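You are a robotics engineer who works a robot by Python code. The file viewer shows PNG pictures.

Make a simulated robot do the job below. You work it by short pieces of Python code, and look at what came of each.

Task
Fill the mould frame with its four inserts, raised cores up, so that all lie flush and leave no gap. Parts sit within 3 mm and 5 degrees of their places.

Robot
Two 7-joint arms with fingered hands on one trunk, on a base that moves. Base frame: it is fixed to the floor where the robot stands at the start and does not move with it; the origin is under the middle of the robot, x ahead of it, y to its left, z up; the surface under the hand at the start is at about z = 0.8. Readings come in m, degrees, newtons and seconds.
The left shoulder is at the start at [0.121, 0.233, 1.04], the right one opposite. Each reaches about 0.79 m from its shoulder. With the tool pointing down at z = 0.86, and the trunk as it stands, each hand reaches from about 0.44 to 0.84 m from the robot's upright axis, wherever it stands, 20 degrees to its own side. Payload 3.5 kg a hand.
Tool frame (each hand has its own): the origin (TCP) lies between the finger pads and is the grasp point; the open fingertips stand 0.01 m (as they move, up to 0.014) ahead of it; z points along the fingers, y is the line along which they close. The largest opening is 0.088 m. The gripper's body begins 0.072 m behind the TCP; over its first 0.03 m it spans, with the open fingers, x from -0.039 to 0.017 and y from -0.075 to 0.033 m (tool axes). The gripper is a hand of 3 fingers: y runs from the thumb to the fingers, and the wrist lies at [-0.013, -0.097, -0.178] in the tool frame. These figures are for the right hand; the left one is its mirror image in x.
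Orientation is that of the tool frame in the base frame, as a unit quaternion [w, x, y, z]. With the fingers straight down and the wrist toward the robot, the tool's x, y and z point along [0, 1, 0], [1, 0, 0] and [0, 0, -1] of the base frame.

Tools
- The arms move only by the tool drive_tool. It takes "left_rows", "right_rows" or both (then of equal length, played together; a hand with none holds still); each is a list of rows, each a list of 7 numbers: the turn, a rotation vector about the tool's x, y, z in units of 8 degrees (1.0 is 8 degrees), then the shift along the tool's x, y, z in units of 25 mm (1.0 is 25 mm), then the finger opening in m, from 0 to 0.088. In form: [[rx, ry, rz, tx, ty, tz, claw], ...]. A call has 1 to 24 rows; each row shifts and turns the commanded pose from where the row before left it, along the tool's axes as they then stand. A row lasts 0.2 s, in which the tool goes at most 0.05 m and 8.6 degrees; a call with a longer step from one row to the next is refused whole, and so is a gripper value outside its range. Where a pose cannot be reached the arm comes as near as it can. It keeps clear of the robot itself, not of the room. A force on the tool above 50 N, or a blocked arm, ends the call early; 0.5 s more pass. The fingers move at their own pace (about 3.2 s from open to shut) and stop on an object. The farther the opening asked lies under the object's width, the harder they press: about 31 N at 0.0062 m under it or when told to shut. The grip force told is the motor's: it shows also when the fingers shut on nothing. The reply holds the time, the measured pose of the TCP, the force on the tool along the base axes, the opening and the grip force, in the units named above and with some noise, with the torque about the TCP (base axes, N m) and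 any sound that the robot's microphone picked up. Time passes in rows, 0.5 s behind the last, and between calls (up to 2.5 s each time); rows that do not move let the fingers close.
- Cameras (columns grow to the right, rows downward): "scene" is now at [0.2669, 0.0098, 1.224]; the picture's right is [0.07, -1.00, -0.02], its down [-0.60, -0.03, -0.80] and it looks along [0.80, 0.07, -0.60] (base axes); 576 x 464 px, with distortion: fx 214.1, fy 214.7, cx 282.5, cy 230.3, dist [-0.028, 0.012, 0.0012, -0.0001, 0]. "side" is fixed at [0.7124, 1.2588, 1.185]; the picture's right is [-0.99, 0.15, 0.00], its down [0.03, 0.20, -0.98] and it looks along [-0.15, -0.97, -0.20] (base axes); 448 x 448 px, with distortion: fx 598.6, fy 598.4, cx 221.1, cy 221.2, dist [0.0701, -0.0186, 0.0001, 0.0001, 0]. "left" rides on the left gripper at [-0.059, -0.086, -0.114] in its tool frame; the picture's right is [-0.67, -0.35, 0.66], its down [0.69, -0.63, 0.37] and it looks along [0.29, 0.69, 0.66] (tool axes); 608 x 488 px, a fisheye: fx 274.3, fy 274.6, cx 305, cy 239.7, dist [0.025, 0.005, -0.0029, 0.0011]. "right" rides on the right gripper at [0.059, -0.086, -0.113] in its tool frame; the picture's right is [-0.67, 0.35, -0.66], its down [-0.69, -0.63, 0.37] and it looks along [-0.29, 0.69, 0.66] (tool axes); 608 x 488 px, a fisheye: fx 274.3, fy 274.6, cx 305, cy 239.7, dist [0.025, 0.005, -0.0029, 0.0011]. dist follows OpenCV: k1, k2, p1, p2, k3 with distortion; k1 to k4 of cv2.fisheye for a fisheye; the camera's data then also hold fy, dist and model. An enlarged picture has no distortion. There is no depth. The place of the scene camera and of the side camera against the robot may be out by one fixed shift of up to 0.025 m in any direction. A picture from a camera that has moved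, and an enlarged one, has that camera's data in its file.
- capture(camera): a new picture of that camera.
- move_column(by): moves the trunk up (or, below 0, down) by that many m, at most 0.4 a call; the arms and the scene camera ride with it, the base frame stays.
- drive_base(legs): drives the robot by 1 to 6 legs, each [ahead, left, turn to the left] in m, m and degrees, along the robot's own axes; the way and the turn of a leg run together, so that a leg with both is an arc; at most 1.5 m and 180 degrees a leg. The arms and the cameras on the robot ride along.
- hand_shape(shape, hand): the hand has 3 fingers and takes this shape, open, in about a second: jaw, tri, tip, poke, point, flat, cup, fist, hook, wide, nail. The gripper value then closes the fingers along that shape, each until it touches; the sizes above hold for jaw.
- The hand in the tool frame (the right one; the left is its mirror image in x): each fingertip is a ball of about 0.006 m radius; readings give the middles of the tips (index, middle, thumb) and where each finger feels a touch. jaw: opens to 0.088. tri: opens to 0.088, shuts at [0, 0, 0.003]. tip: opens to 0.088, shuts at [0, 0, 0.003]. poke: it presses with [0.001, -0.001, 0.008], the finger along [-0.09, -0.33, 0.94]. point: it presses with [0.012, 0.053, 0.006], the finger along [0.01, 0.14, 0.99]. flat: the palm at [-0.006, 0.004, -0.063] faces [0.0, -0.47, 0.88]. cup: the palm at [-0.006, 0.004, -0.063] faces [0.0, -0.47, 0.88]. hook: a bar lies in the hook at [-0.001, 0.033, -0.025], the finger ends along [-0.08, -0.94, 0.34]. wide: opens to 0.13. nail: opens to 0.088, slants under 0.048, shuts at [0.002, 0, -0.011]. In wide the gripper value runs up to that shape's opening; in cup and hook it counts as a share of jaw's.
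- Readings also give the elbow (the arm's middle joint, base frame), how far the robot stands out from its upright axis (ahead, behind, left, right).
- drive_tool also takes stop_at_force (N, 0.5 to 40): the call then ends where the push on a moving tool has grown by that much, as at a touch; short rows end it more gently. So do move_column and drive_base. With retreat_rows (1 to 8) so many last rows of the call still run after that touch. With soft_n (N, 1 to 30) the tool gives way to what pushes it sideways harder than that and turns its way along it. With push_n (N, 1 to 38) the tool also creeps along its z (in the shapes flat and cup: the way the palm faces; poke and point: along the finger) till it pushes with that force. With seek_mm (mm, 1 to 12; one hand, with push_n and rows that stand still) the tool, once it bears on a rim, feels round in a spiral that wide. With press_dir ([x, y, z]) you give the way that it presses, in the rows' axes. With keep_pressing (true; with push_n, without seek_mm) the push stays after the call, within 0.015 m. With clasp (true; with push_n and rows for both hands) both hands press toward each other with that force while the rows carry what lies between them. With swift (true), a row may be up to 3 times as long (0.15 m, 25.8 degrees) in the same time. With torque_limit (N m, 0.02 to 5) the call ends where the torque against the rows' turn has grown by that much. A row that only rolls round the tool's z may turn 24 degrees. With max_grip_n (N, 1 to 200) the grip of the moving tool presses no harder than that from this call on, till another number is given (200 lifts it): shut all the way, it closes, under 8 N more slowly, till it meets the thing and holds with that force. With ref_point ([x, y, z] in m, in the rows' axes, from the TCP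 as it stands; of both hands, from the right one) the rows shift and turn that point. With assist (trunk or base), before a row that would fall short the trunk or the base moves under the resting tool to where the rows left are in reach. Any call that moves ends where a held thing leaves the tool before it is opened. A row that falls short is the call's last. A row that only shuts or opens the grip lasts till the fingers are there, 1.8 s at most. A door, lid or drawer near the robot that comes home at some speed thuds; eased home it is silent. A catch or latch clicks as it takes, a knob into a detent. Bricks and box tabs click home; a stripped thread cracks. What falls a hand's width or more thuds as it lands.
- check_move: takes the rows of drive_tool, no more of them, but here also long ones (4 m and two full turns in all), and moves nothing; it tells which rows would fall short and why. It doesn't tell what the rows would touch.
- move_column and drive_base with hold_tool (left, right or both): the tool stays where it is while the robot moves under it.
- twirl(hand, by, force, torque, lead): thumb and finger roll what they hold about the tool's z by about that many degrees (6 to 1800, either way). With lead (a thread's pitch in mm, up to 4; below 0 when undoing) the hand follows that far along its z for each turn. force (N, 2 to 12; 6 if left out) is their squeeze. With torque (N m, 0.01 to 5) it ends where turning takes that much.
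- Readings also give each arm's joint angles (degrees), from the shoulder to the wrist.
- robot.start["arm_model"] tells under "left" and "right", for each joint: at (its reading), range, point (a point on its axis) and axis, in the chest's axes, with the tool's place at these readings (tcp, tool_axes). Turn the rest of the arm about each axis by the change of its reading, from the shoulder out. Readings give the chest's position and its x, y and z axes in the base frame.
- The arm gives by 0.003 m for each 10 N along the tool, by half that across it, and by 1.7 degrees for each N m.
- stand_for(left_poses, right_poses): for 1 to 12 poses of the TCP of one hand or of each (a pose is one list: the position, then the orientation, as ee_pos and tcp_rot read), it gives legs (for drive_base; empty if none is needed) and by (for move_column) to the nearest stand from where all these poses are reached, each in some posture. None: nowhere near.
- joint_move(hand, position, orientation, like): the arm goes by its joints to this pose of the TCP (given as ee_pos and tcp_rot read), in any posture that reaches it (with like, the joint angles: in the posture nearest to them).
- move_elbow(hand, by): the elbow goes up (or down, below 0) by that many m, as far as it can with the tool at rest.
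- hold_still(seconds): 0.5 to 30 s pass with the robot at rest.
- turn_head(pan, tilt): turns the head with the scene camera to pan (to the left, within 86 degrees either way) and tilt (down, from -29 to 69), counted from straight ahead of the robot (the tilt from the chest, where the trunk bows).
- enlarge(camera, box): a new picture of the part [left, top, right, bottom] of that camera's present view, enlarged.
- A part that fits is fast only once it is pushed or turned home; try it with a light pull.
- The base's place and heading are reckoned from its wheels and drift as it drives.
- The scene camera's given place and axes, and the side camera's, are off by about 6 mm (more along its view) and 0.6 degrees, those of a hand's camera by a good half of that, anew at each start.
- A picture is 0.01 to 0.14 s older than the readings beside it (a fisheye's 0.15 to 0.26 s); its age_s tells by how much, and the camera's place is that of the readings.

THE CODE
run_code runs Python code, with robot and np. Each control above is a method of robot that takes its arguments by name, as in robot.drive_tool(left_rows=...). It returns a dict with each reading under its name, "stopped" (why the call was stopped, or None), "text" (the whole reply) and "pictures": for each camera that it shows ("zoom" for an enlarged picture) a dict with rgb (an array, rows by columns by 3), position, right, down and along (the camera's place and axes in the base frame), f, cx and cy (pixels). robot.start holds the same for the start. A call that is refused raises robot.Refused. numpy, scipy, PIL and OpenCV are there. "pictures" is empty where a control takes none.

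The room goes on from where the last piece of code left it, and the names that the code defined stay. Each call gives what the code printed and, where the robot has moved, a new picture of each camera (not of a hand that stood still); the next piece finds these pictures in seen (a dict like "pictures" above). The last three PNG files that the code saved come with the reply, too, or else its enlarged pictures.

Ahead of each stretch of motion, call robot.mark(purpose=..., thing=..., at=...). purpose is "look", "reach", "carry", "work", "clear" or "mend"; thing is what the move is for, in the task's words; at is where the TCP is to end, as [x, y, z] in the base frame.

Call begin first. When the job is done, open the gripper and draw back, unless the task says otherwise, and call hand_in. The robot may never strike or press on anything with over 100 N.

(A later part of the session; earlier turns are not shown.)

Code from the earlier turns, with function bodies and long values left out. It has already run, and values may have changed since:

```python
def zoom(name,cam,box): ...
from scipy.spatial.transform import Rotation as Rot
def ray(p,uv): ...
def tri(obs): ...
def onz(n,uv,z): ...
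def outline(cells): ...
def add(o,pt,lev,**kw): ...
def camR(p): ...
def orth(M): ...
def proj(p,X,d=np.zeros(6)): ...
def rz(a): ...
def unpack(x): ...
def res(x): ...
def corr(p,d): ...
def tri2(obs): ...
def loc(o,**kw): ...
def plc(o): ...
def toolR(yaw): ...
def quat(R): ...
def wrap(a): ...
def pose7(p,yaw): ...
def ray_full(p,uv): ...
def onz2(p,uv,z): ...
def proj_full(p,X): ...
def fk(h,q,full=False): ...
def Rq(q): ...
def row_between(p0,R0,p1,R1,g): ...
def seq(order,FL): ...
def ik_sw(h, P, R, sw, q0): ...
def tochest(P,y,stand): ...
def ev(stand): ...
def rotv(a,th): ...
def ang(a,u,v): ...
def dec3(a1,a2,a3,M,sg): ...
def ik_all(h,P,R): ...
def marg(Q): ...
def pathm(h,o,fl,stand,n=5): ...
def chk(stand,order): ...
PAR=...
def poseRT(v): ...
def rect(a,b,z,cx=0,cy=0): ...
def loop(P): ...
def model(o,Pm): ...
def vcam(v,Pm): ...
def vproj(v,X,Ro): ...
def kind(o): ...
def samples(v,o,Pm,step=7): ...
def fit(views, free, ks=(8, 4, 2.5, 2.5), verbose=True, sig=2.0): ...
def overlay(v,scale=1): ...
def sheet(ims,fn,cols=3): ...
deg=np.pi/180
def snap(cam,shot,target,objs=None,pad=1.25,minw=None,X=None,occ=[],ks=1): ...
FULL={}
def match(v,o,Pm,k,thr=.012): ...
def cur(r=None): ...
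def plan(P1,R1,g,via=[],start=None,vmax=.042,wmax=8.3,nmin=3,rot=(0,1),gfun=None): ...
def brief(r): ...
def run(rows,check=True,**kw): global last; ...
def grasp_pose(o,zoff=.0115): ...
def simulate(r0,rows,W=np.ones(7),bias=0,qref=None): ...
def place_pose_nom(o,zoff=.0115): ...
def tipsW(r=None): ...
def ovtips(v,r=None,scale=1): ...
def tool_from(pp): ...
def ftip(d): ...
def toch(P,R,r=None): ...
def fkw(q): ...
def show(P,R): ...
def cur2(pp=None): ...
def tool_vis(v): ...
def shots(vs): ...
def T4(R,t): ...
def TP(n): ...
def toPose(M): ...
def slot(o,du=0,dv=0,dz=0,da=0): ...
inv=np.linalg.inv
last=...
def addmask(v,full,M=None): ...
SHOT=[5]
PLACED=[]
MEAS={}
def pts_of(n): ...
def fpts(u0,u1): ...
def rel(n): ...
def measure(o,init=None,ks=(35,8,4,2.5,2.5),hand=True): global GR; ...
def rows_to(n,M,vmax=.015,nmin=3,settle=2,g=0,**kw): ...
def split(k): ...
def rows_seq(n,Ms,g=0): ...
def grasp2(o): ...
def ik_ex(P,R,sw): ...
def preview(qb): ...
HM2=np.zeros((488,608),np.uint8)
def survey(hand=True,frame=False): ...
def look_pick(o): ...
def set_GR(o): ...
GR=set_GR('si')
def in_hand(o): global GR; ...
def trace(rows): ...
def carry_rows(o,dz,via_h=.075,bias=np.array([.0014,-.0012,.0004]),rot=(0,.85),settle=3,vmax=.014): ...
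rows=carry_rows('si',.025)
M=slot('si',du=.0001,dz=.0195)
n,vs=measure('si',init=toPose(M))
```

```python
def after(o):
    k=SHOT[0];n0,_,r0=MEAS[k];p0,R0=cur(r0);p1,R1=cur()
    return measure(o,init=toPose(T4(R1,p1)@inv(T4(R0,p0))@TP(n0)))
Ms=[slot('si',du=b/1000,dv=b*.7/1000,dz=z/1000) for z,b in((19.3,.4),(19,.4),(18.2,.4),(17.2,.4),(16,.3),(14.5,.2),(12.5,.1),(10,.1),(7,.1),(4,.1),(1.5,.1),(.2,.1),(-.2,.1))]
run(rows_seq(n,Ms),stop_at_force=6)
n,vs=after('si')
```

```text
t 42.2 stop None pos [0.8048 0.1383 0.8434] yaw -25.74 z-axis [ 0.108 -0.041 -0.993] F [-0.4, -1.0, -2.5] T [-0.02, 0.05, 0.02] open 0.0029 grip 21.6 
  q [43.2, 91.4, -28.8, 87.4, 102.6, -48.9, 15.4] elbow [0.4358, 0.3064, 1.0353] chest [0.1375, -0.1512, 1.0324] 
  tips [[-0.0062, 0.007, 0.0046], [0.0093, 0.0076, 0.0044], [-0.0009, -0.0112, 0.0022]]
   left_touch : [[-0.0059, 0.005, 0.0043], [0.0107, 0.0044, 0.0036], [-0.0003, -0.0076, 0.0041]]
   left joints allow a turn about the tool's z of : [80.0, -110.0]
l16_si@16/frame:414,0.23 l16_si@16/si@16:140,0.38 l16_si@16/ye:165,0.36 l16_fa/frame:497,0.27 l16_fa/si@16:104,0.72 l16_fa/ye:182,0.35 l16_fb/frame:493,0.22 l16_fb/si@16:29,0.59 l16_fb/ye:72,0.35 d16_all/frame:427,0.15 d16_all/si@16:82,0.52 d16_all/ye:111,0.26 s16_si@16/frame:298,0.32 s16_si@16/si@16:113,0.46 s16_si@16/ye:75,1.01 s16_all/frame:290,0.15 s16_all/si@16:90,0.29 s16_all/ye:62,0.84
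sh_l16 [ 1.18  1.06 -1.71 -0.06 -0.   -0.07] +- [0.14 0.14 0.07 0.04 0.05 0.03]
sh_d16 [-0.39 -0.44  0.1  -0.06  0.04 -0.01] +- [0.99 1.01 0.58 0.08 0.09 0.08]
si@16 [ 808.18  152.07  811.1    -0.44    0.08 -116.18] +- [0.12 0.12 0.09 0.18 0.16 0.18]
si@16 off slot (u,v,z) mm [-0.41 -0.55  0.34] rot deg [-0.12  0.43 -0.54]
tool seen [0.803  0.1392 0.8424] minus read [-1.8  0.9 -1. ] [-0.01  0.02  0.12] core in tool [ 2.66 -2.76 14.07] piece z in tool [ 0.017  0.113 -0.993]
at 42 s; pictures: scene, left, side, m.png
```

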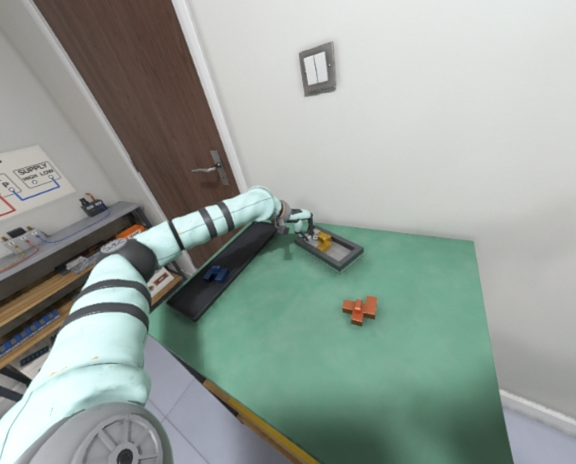

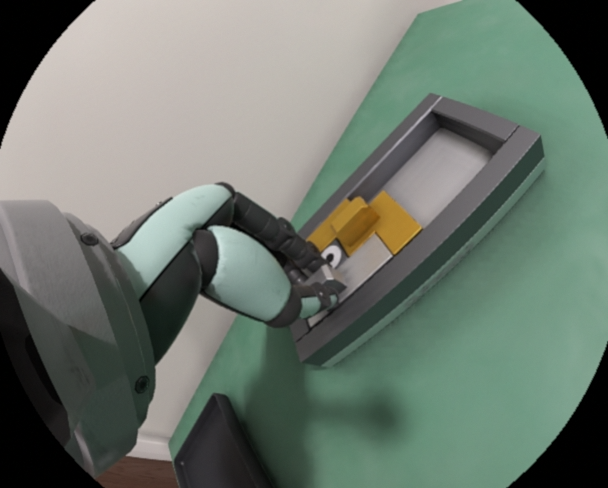

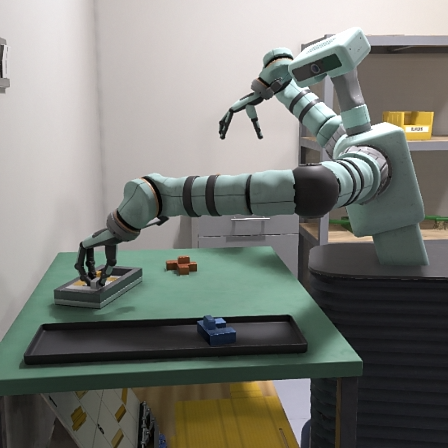

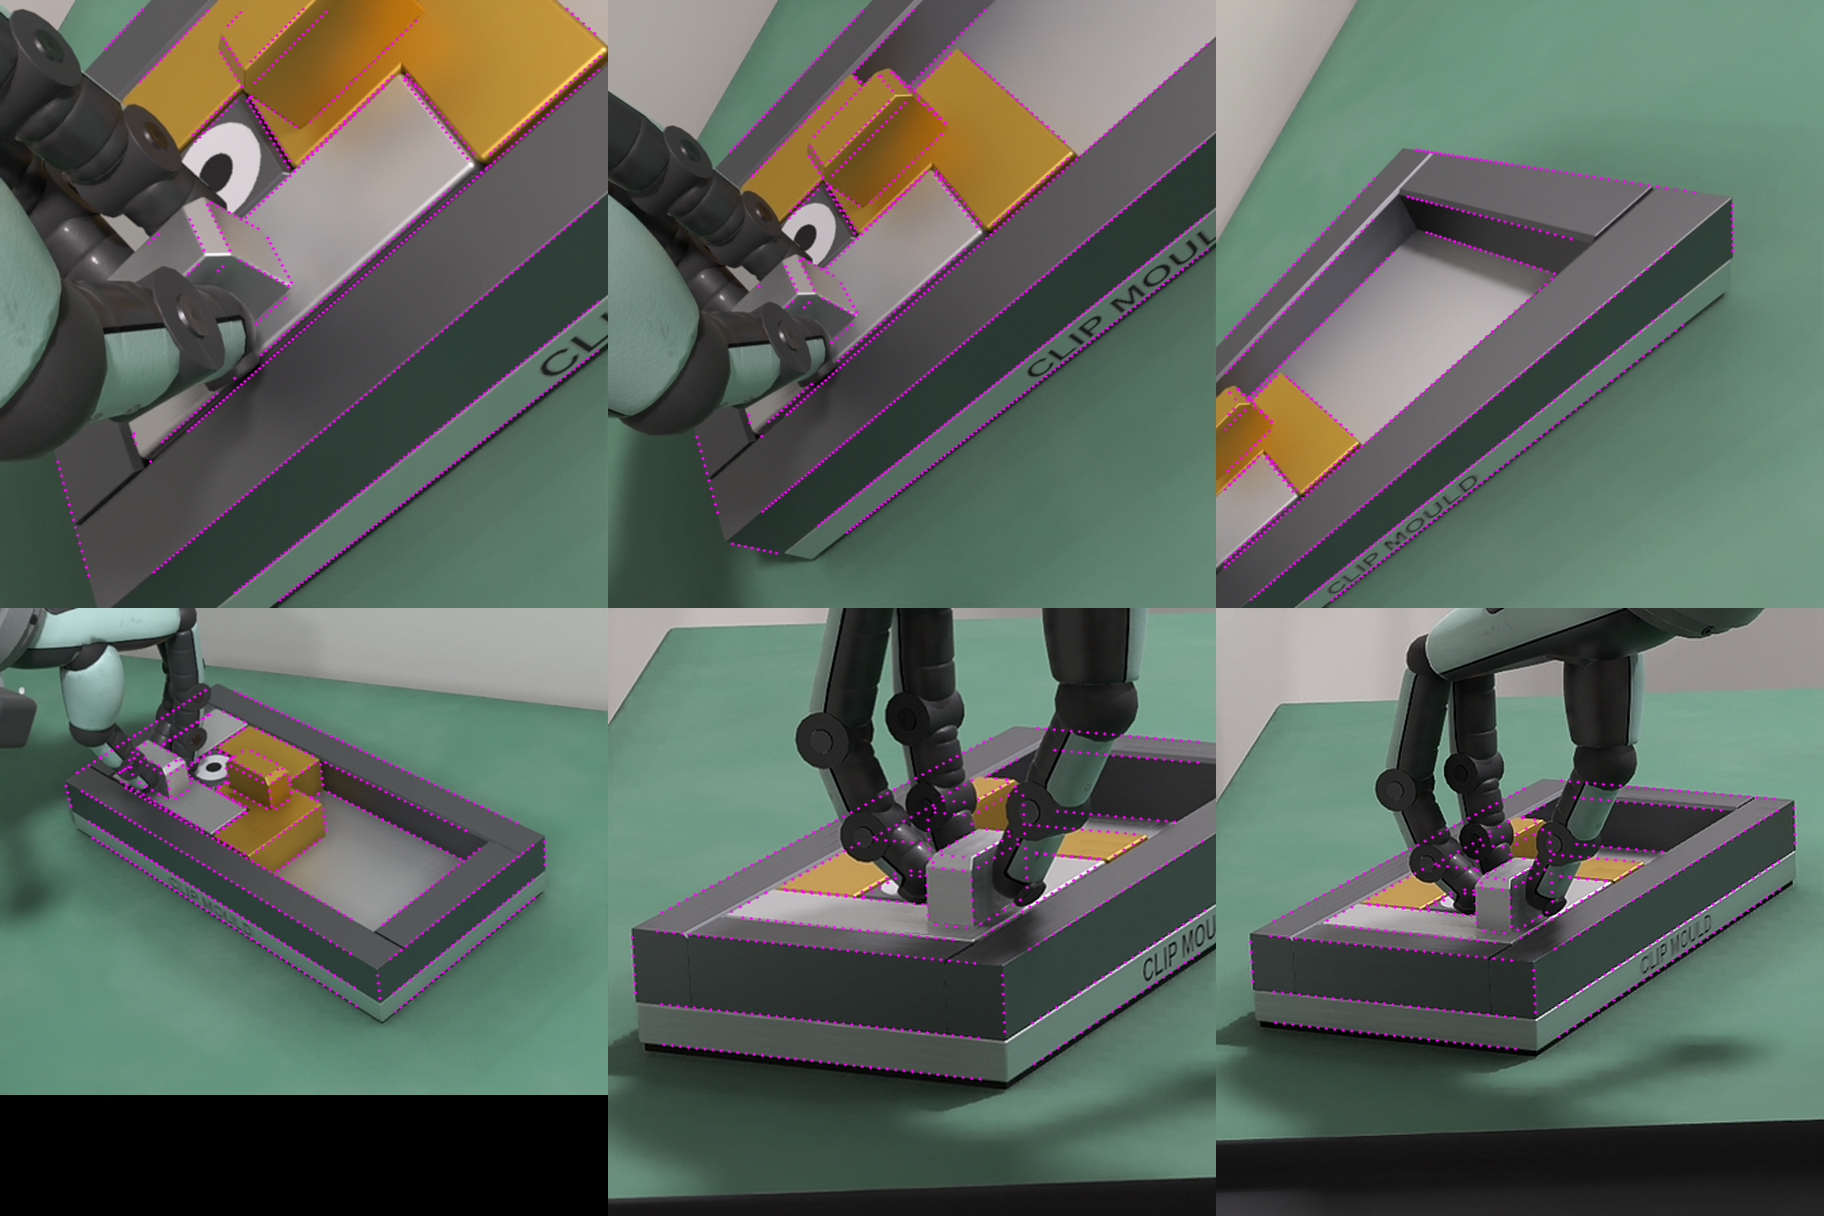

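```python
PAR['si']=PAR[n].copy();PAR['si'][3:5]=0;PLACED.append('si')
p,R=cur()
robot.mark(purpose='clear',thing='silver insert',at=list(map(float,p+[-.008,-.008,.05])))
run([[0,0,0,0,0,0,.028]]+plan(p+[-.008,-.008,.05],toolR(-30*deg),.028,via=[p+[0,0,.035]],vmax=.025,rot=(.3,1)))
VS2=survey()
P,R=grasp2('or');rows=plan(P+[0,0,.028],R,.030,via=[P+[0.02,.02,.08]],vmax=.035);print(len(rows),trace(rows).round(3))
print(robot.check_move(left_rows=rows+[[0,0,0,0,0,1.2,.03]])['text'])
for q,e in simulate(last,rows+[[0,0,0,0,0,1.2,.03]])[1::2]: print(q.round(0),e.round(3))
_=show(P,R)
```

```text
t 44.7 stop None pos [0.7954 0.1306 0.8916] yaw -29.84 z-axis [-0.001  0.002 -1.   ] F [-0.1, 0.1, 0.1] T [0.0, -0.04, -0.01] open 0.0268 grip 0.0 
  q [54.1, 91.0, -29.6, 83.8, 113.3, -68.7, 15.5] elbow [0.4451, 0.2928, 1.0448] chest [0.1369, -0.1515, 1.0325] 
  tips [[-0.0048, 0.0199, 0.0039], [0.0098, 0.0205, 0.0041], [0.0002, -0.0205, 0.0032]]
   left joints allow a turn about the tool's z of : [70.0, -110.0]
l17_ye/frame:439,0.31 l17_ye/ye:283,0.31 l17_ye/si:192,0.45 l17_si/frame:422,0.39 l17_si/ye:200,0.32 l17_si/si:245,0.62 l17_fa/frame:481,0.37 l17_fa/ye:219,0.30 l17_fa/si:181,0.36 l17_fb/frame:540,0.20 l17_fb/ye:126,0.27 l17_fb/si:58,0.51 d17_all/frame:430,0.14 d17_all/ye:113,0.36 d17_all/si:88,0.20 s17_all/frame:305,0.13 s17_all/ye:69,0.42 s17_all/si:96,0.30
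sh_l17 [ 3.2   2.72  1.5   0.23 -0.6  -0.43] +- [0.22 0.23 0.08 0.05 0.05 0.03]
sh_d17 [-0.02 -0.1  -0.18 -0.02  0.   -0.01] +- [0.55 0.54 0.43 0.05 0.05 0.06]
ye [798.92  83.65 811.32   0.22   0.28 -25.61] +- [0.09 0.06 0.11 0.13 0.1  0.07]
si [ 808.13  152.91  811.5    -0.01    0.19 -115.95] +- [0.09 0.06 0.11 0.13 0.1  0.08]
ye off slot (u,v,z) mm [-0.12  0.02  0.43] rot deg [ 0.35 -0.08  0.03]
si off slot (u,v,z) mm [ 0.38 -0.19  0.6 ] rot deg [ 0.17  0.09 -0.3 ]
10 [[  0.787   0.122   0.893 -32.511]
 [  0.769   0.104   0.894 -37.849]
 [  0.748   0.082   0.896 -44.521]
 [  0.726   0.061   0.896 -51.193]
 [  0.704   0.039   0.896 -57.865]
 [  0.683   0.017   0.893 -64.538]
 [  0.661  -0.005   0.889 -71.21 ]
 [  0.641  -0.026   0.88  -77.882]
 [  0.626  -0.041   0.867 -83.22 ]
 [  0.621  -0.046   0.857 -85.889]]
every row is in reach
left fingertips at the last pose, as now bent (base frame): [[0.619, -0.066, 0.824], [0.634, -0.065, 0.824], [0.621, -0.025, 0.825]]
[ 51.  93. -28.  90. 117. -68.  11.] [0.439 0.3   1.051]
[ 48.  95. -25.  99. 123. -67.   4.] [0.431 0.305 1.058]
[ 48.  94. -23. 107. 127. -68.  -1.] [0.432 0.305 1.054]
[ 49.  90. -24. 114. 128. -71.  -5.] [0.443 0.298 1.036]
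[ 49.  86. -26. 116. 127. -72.  -9.] [0.452 0.291 1.016]
   -70.0 [  38.   29.   17.  116.  130. -152.   26.] m 12.0 elbow [0.43 0.14 0.79]
   -60.0 [  36.   37.   12.  116.  123. -135.   17.] m 29.0 elbow [0.43 0.18 0.8 ]
   -50.0 [  34.   45.    7.  116.  119. -121.   10.] m 43.0 elbow [0.43 0.21 0.83]
   -40.0 [  33.   53.    2.  116.  118. -108.    5.] m 46.0 elbow [0.43 0.24 0.86]
   -30.0 [ 33.  62.  -4. 116. 117. -97.  -0.] m 47.0 elbow [0.44 0.26 0.89]
   -20.0 [ 35.  70. -10. 116. 118. -85.  -5.] m 46.0 elbow [0.44 0.28 0.93]
   -10.0 [ 39.  78. -19. 116. 119. -75. -10.] m 45.0 elbow [0.44 0.29 0.97]
   0.0 [ 47.  85. -32. 116. 122. -64. -15.] m 42.0 elbow [0.45 0.29 1.01]
   10.0 [ 65.  91. -55. 116. 126. -54. -21.] m 38.0 elbow [0.46 0.29 1.05]
   20.0 [ 97.  94. -91. 116. 133. -45. -30.] m 31.0 elbow [0.46 0.27 1.1 ]
   30.0 [ 128.   91. -127.  116.  143.  -37.  -41.] m 20.0 elbow [0.47 0.25 1.15]
   40.0 [ 145.   85. -149.  116.  158.  -31.  -57.] m -2.0 elbow [0.47 0.23 1.18]
   50.0 [ 153.   77. -161.  116. -180.  -28.  -77.] m -16.0 elbow [0.47 0.2  1.22]
   60.0 [ 156.   69. -170.  116. -155.  -29.  -98.] m -23.0 elbow [0.47 0.17 1.24]
   70.0 [ 158.   61. -177.  116. -134.  -33. -113.] m -30.0 elbow [0.47 0.13 1.26]
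   80.0 [ 158.   53.  178.  116. -117.  -40. -123.] m -31.0 elbow [0.47 0.09 1.27]
at 45 s; pictures: scene, left, side, s.png
```

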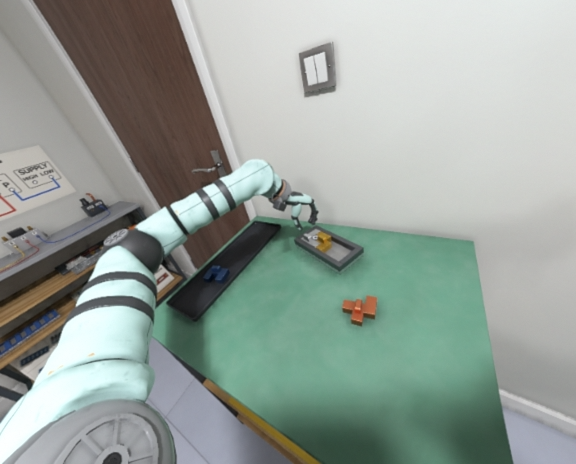

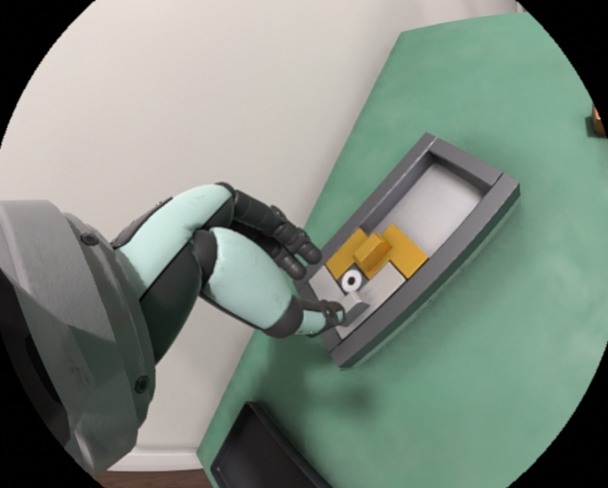

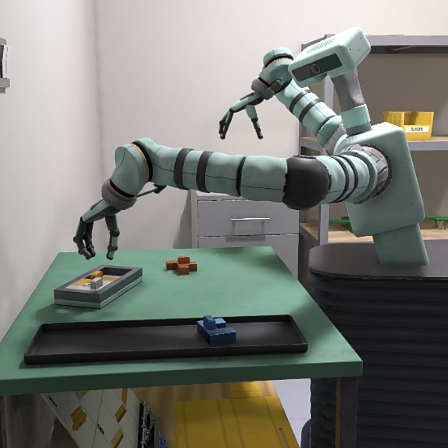

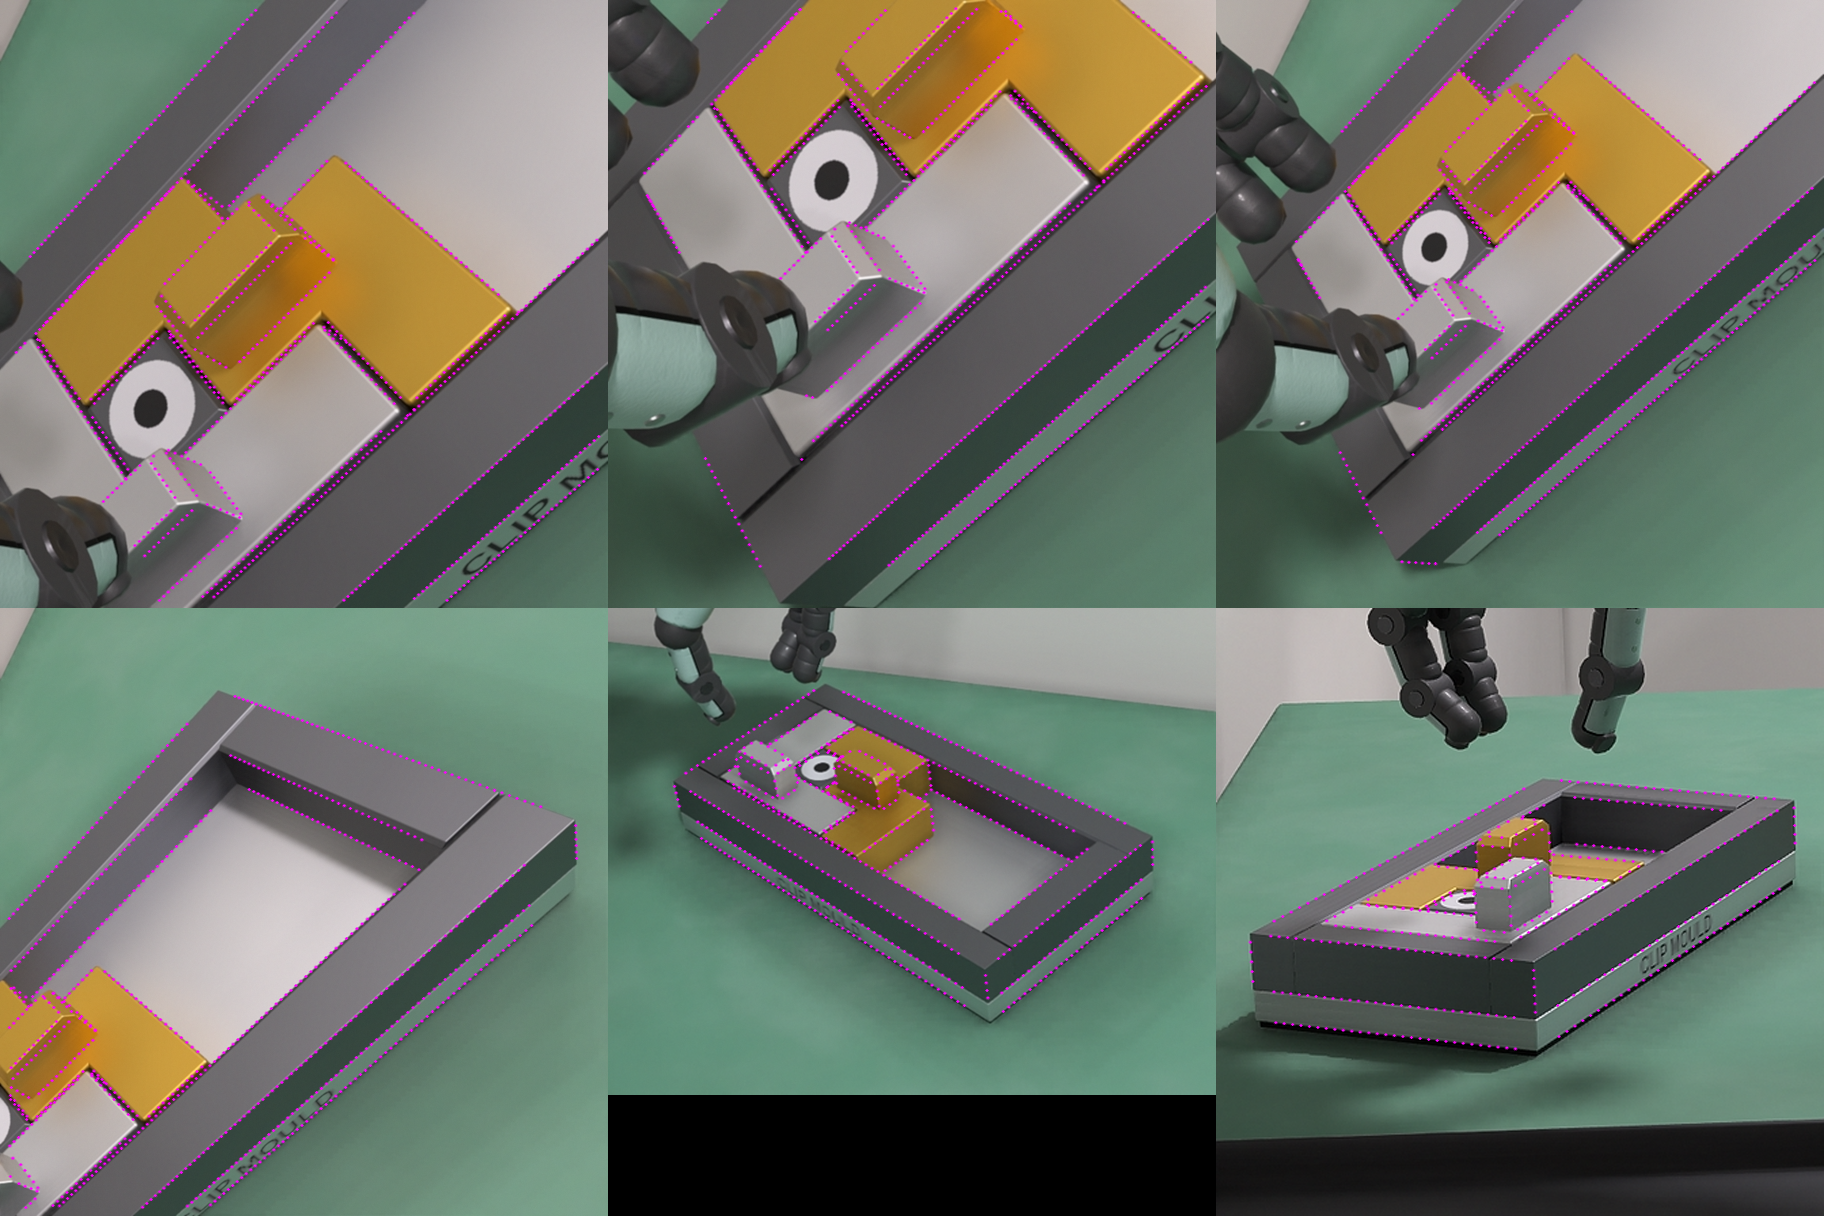

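```python
robot.mark(purpose='reach',thing='orange insert',at=list(map(float,P)))
if run(rows+[[0,0,0,0,0,0,.03]]*2): pv,Rv=look_pick('or')
```

```text
t 47.9 stop None pos [ 0.6229 -0.0445  0.8575] yaw -85.87 z-axis [-0.002 -0.002 -1.   ] F [0.5, -0.6, 0.0] T [0.0, -0.02, 0.01] open 0.0285 grip 0.0 
  q [50.0, 83.8, -26.0, 114.7, 126.5, -74.0, -8.4] elbow [0.4576, 0.2864, 1.0098] chest [0.1368, -0.1518, 1.0325] 
  tips [[-0.0052, 0.021, 0.0035], [0.0102, 0.021, 0.0036], [0.0, -0.0221, 0.0033]]
   left_mean force : [-0.08, 0.12, 0.0]
   right_mean force : [0.17, 0.17, 0.19]
   left joints allow a turn about the tool's z of : [60.0, -110.0]
l18_or/or:1,0.07 d18_or/or:34,0.95 s18_or/or:11,2.23 d18_frame/frame:197,0.19 d18_frame/ye:42,1.11 d18_frame/si:24,1.10
sh_l18 [ 0.08 -0.5   0.2   0.04  0.   -0.01] +- [1.98 1.14 1.89 0.27 0.3  0.3 ]
sh_d18 [-0.08  0.13 -0.24  0.01  0.01  0.01] +- [0.54 0.55 0.49 0.05 0.05 0.06]
seen-read [ 0.3 -1.7 -0.6] [ 0.21 -0.01 -0.12] to go (tool axes) [-2.5 -0.4 27.5]
at 48 s; pictures: scene, left, side, p.png
```

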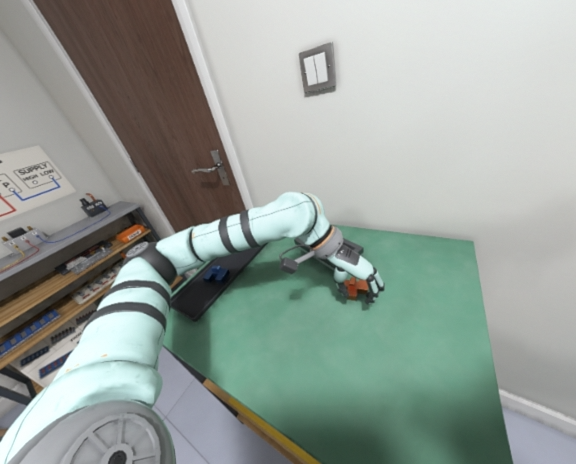

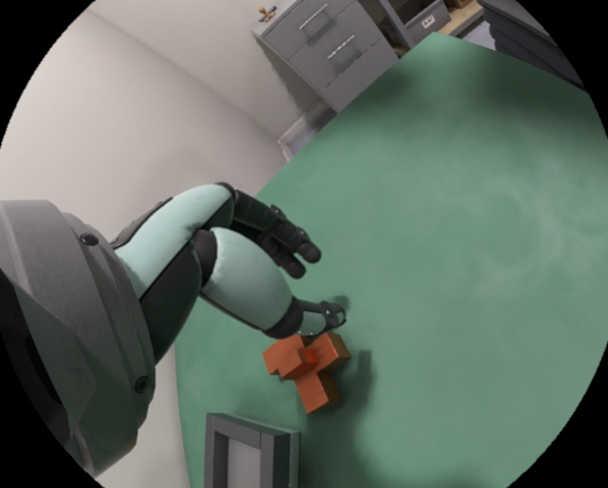

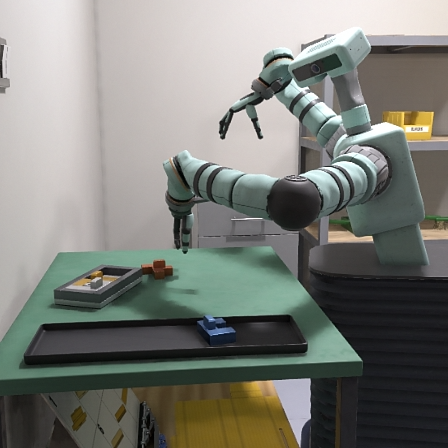

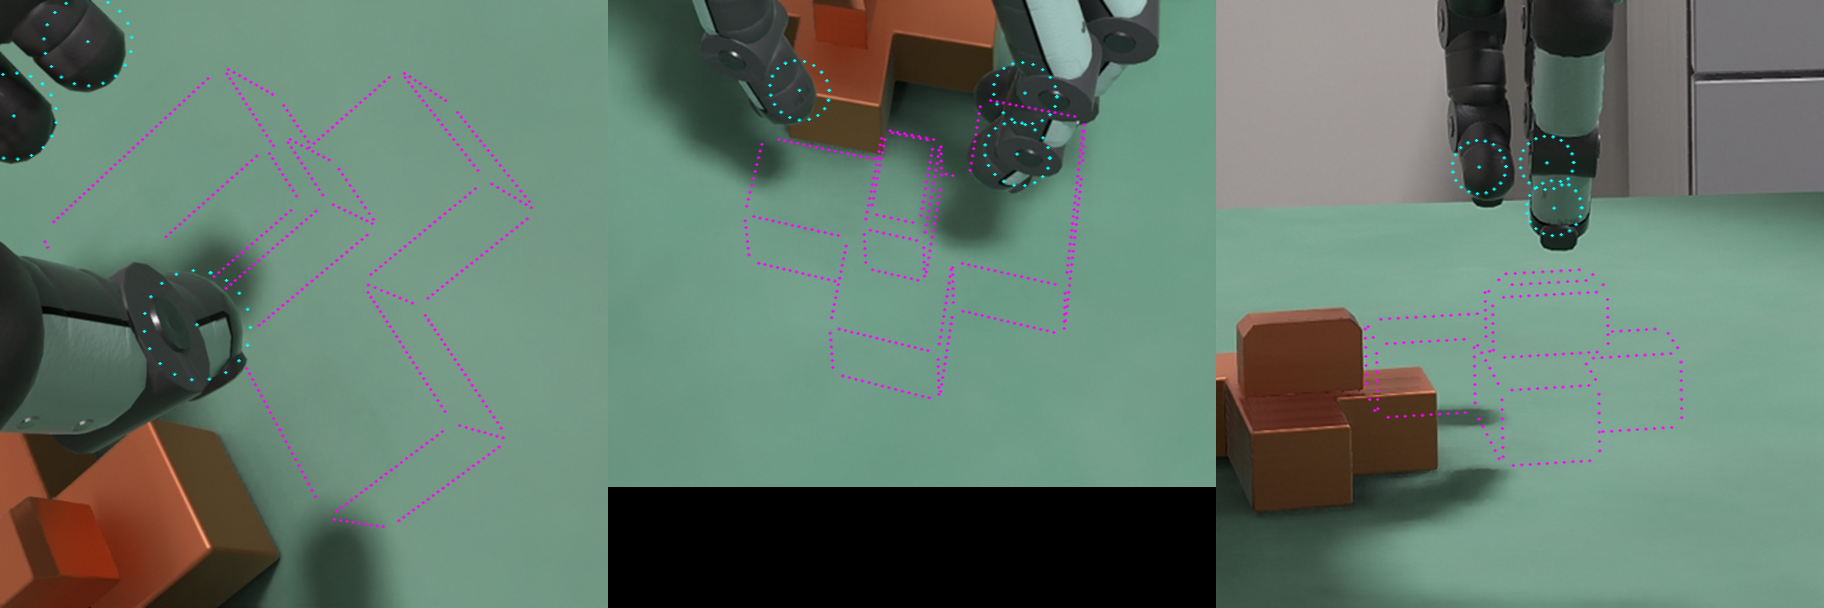

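```python
OR_OLD=PAR['or'].copy()
lc=corr(seen['left'],PAR['cam_l']);g0=onz2(lc,(290,365),PAR['or'][2]+.033);print(g0)
PAR['or'][:2]=g0[:2]+[.004,0];PAR['or'][5]=3*deg
SHOT[0]+=1;k=SHOT[0]
V=[snap('l',k,'or',pad=1.4),snap('d',k,'or',pad=1.4),snap('s',k,'or',pad=1.4,minw=75,occ=['frame']),snap('r',k,'or',pad=1.4),snap('l',k,'fb',['frame'],X=fpts(-.092,-.04)),snap('s',k,'frame',['frame']+PLACED),snap('s',k,'bl',minw=75),snap('r',k,'frame',['frame']+PLACED,pad=1.)]
addmask(V[0],FULL['l',k],HM2)
sheet([overlay(v,608/v['p']['rgb'].shape[1]) for v in V],'p.png',3)
```

```text
[ 0.6816 -0.0224  0.8326]
at 48 s; pictures: p.png
```

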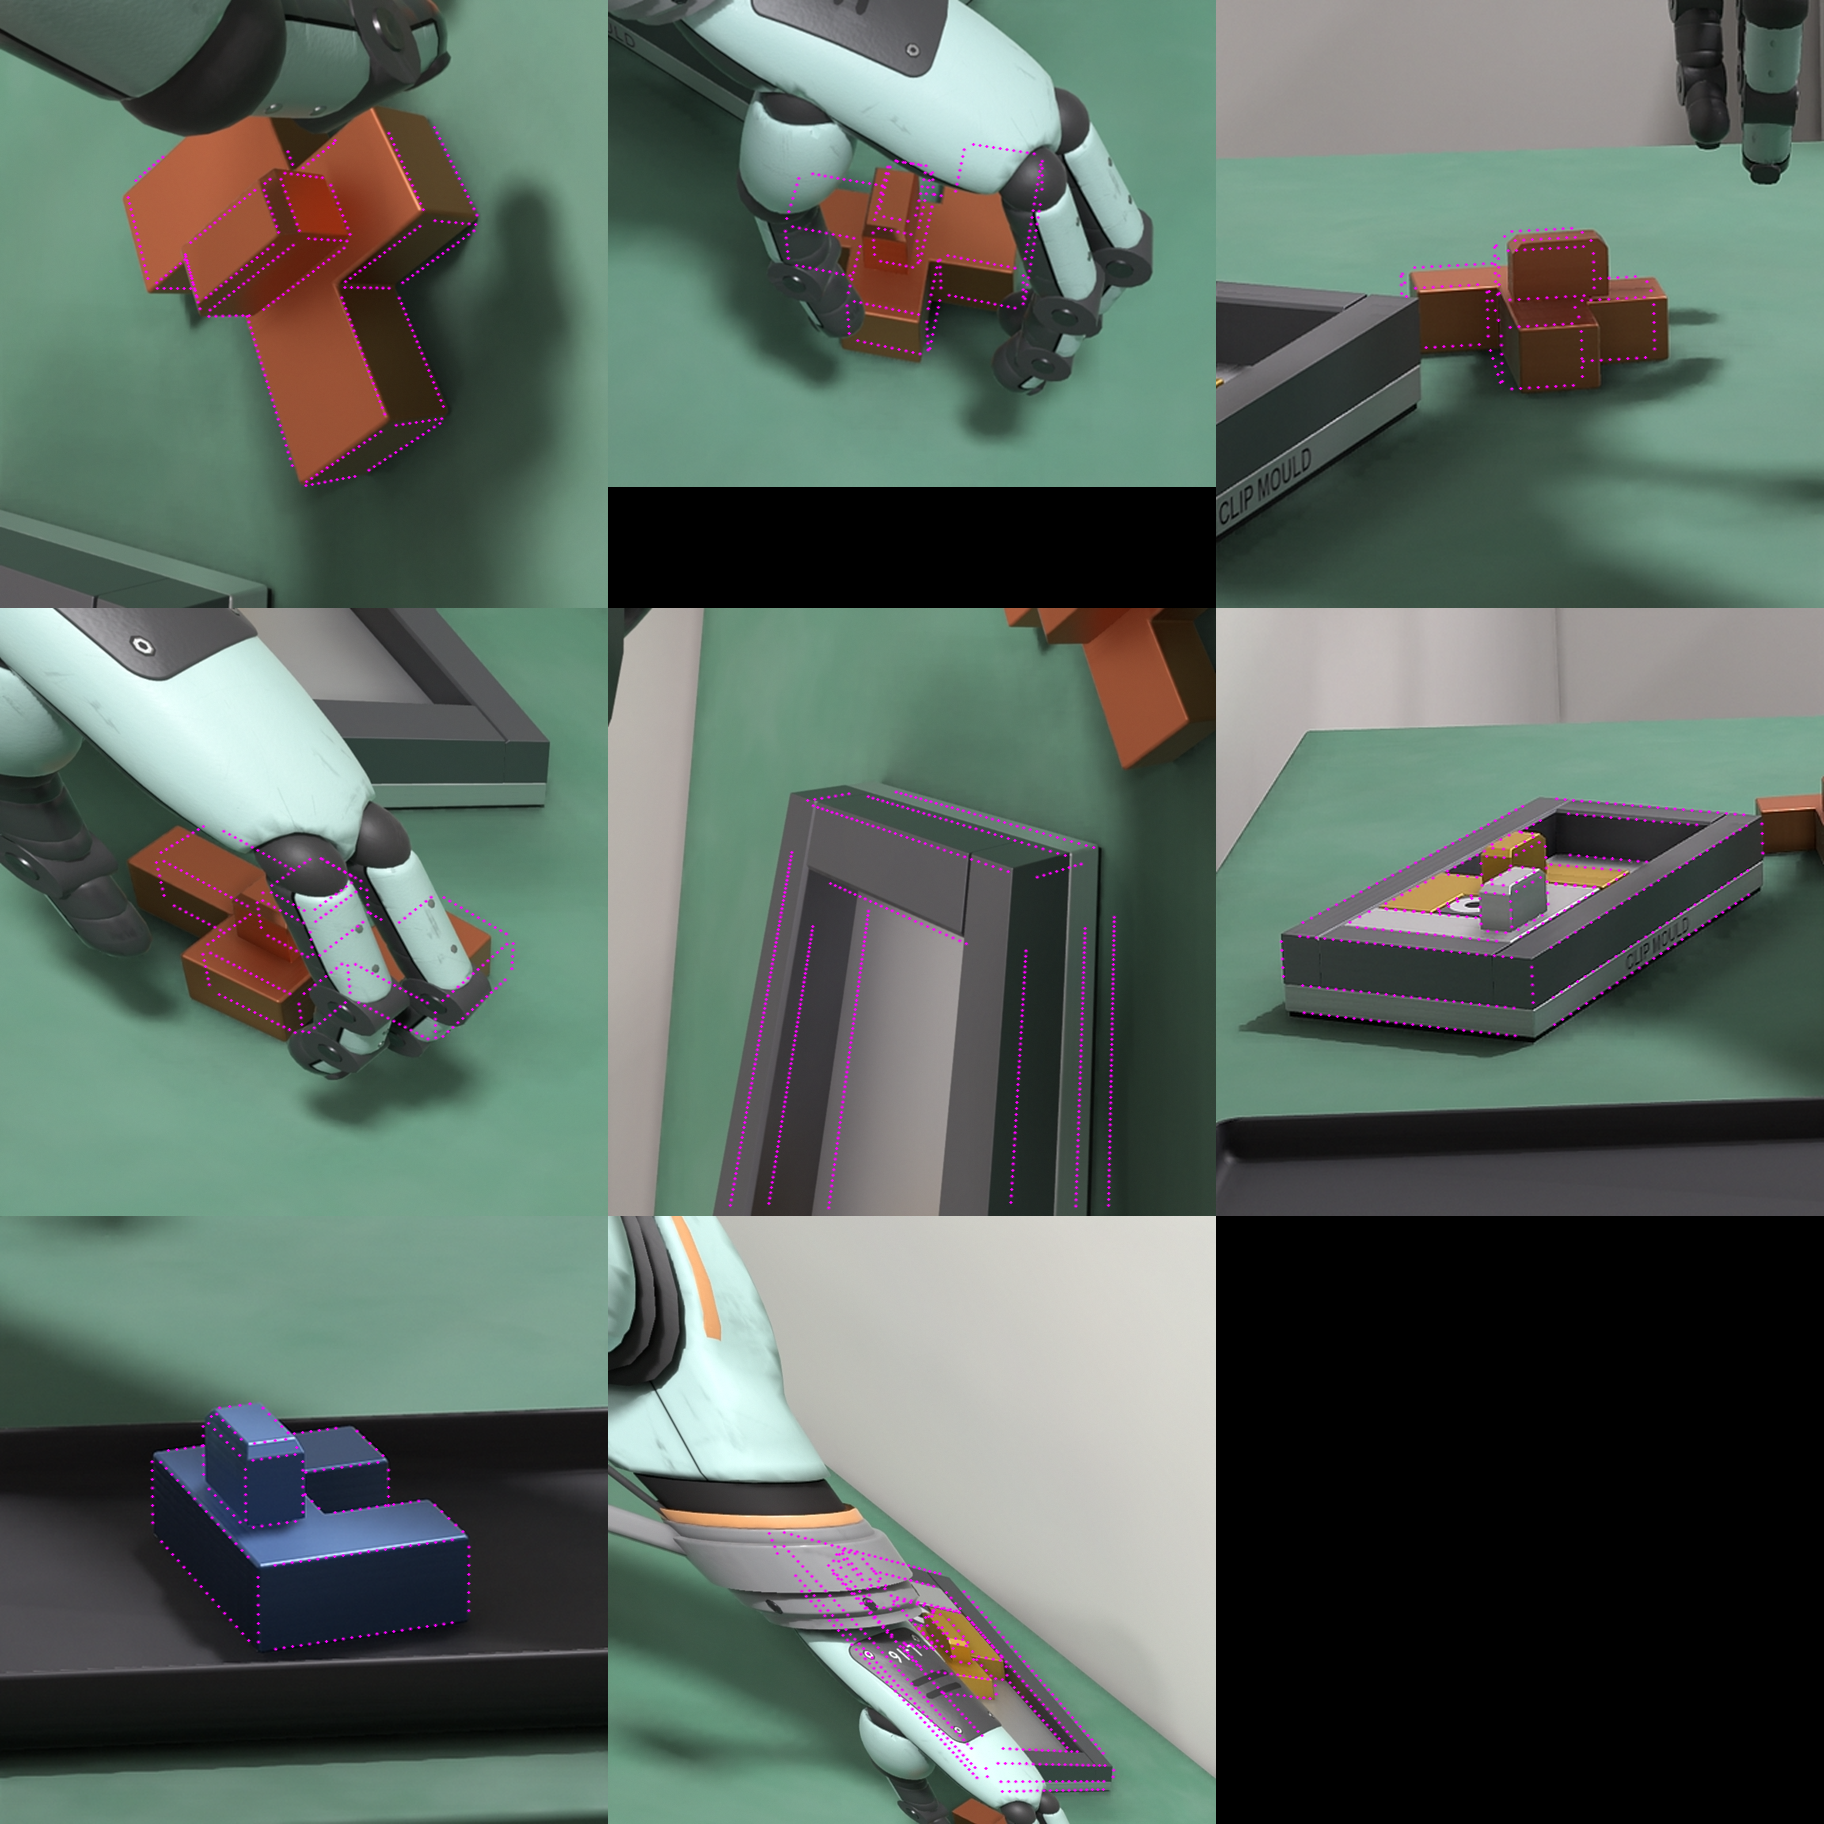

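```python
PAR['or'][0]-=.003
fit([V[4]],shots([V[4]]),ks=(35,8,4),verbose=False)
W_=[V[0],V[2],V[4]]
fit(W_,{**shots(W_),'or':(None,[.004,.004,0,0,0,.05])},ks=(30,8,4,2.5,2.5))
pv,Rv=tool_vis(V[0]);P,R=grasp2('or');print('moved by',(PAR['or']-OR_OLD)[:2]*1000,'seen-read',(pv-cur()[0])*1000,'to go',Rv.T@(P-pv)*1000)
fake=dict(last);fake['left_ee_pos']=pv;fake['left_tcp_rot']=quat(Rv)
sheet([ovtips(v,fake,608/v['p']['rgb'].shape[1]) for v in V[:5]],'p.png',3)
```

```text
l19_or/or:339,0.45 s19_or/or:156,0.47 l19_fb/frame:504,0.12
sh_l19 [ 3.76  0.25 -2.5   0.04 -0.12 -0.24] +- [0.22 0.35 0.28 0.09 0.06 0.05]
or [682.04 -19.53 799.59   0.     0.     5.09] +- [0.08 0.11 0.   0.   0.   0.11]
moved by [55.9463 24.6874] seen-read [-2.5824  1.5954 -1.3326] to go [ 57.7334 -17.2664  26.5499]
at 48 s; pictures: p.png
```

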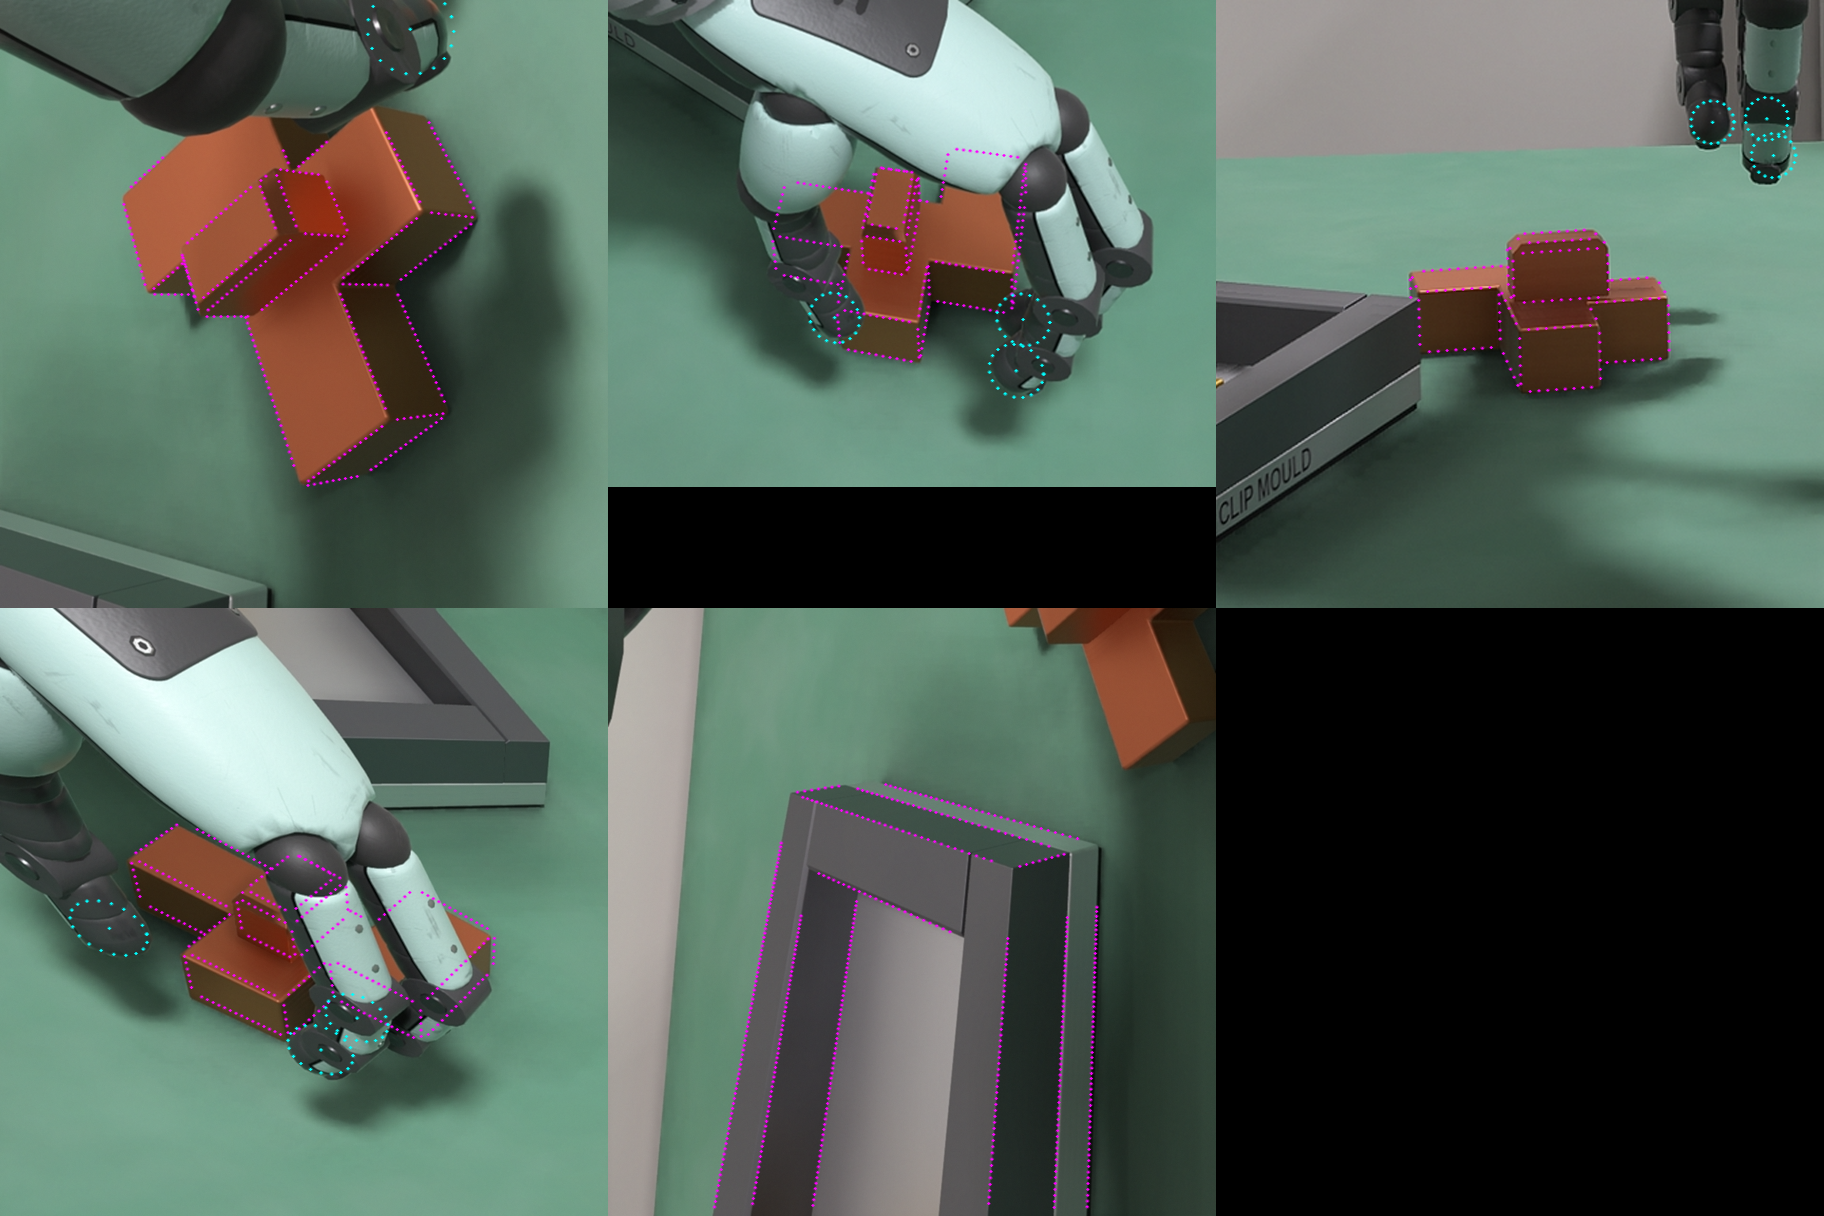

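```python
P,R=grasp2('or');P=P-R@[.0007,0,0]+[0,0,.0002]
robot.mark(purpose='reach',thing='orange insert',at=list(map(float,P)))
run(plan(P+[0,0,.022],R,.030,start=(pv,Rv),vmax=.022)+[[0,0,0,0,0,0,.03]])
pv,Rv=look_pick('or')
```

```text
t 49.5 stop None pos [ 0.6781 -0.0249  0.8542] yaw -84.50 z-axis [ 0.002  0.002 -1.   ] F [-1.5, -0.6, 0.4] T [0.02, -0.03, 0.01] open 0.0285 grip 0.0 
  q [53.8, 79.7, -27.6, 101.2, 129.6, -80.2, -14.9] elbow [0.4714, 0.2698, 0.9982] chest [0.1369, -0.1518, 1.0325] 
  tips [[-0.0052, 0.021, 0.0035], [0.0102, 0.021, 0.0036], [0.0, -0.0221, 0.0033]]
   left joints allow a turn about the tool's z of : [50.0, -120.0]
l20_or/or:359,0.50 d20_or/or:309,0.27 s20_or/or:194,0.49 d20_frame/frame:261,0.19 d20_frame/ye:66,0.69 d20_frame/si:52,0.25
sh_l20 [ 3.48  0.75 -2.35  0.1   0.04  0.05] +- [0.4  0.43 0.19 0.13 0.12 0.09]
sh_d20 [-0.02 -0.08  0.45 -0.    0.01  0.03] +- [0.51 0.5  0.37 0.04 0.05 0.05]
seen-read [-2.6  2.8 -1.7] [ 0.08  0.01 -0.17] to go (tool axes) [ 1.  -0.5 23.1]
at 49 s; pictures: scene, left, side, p.png
```

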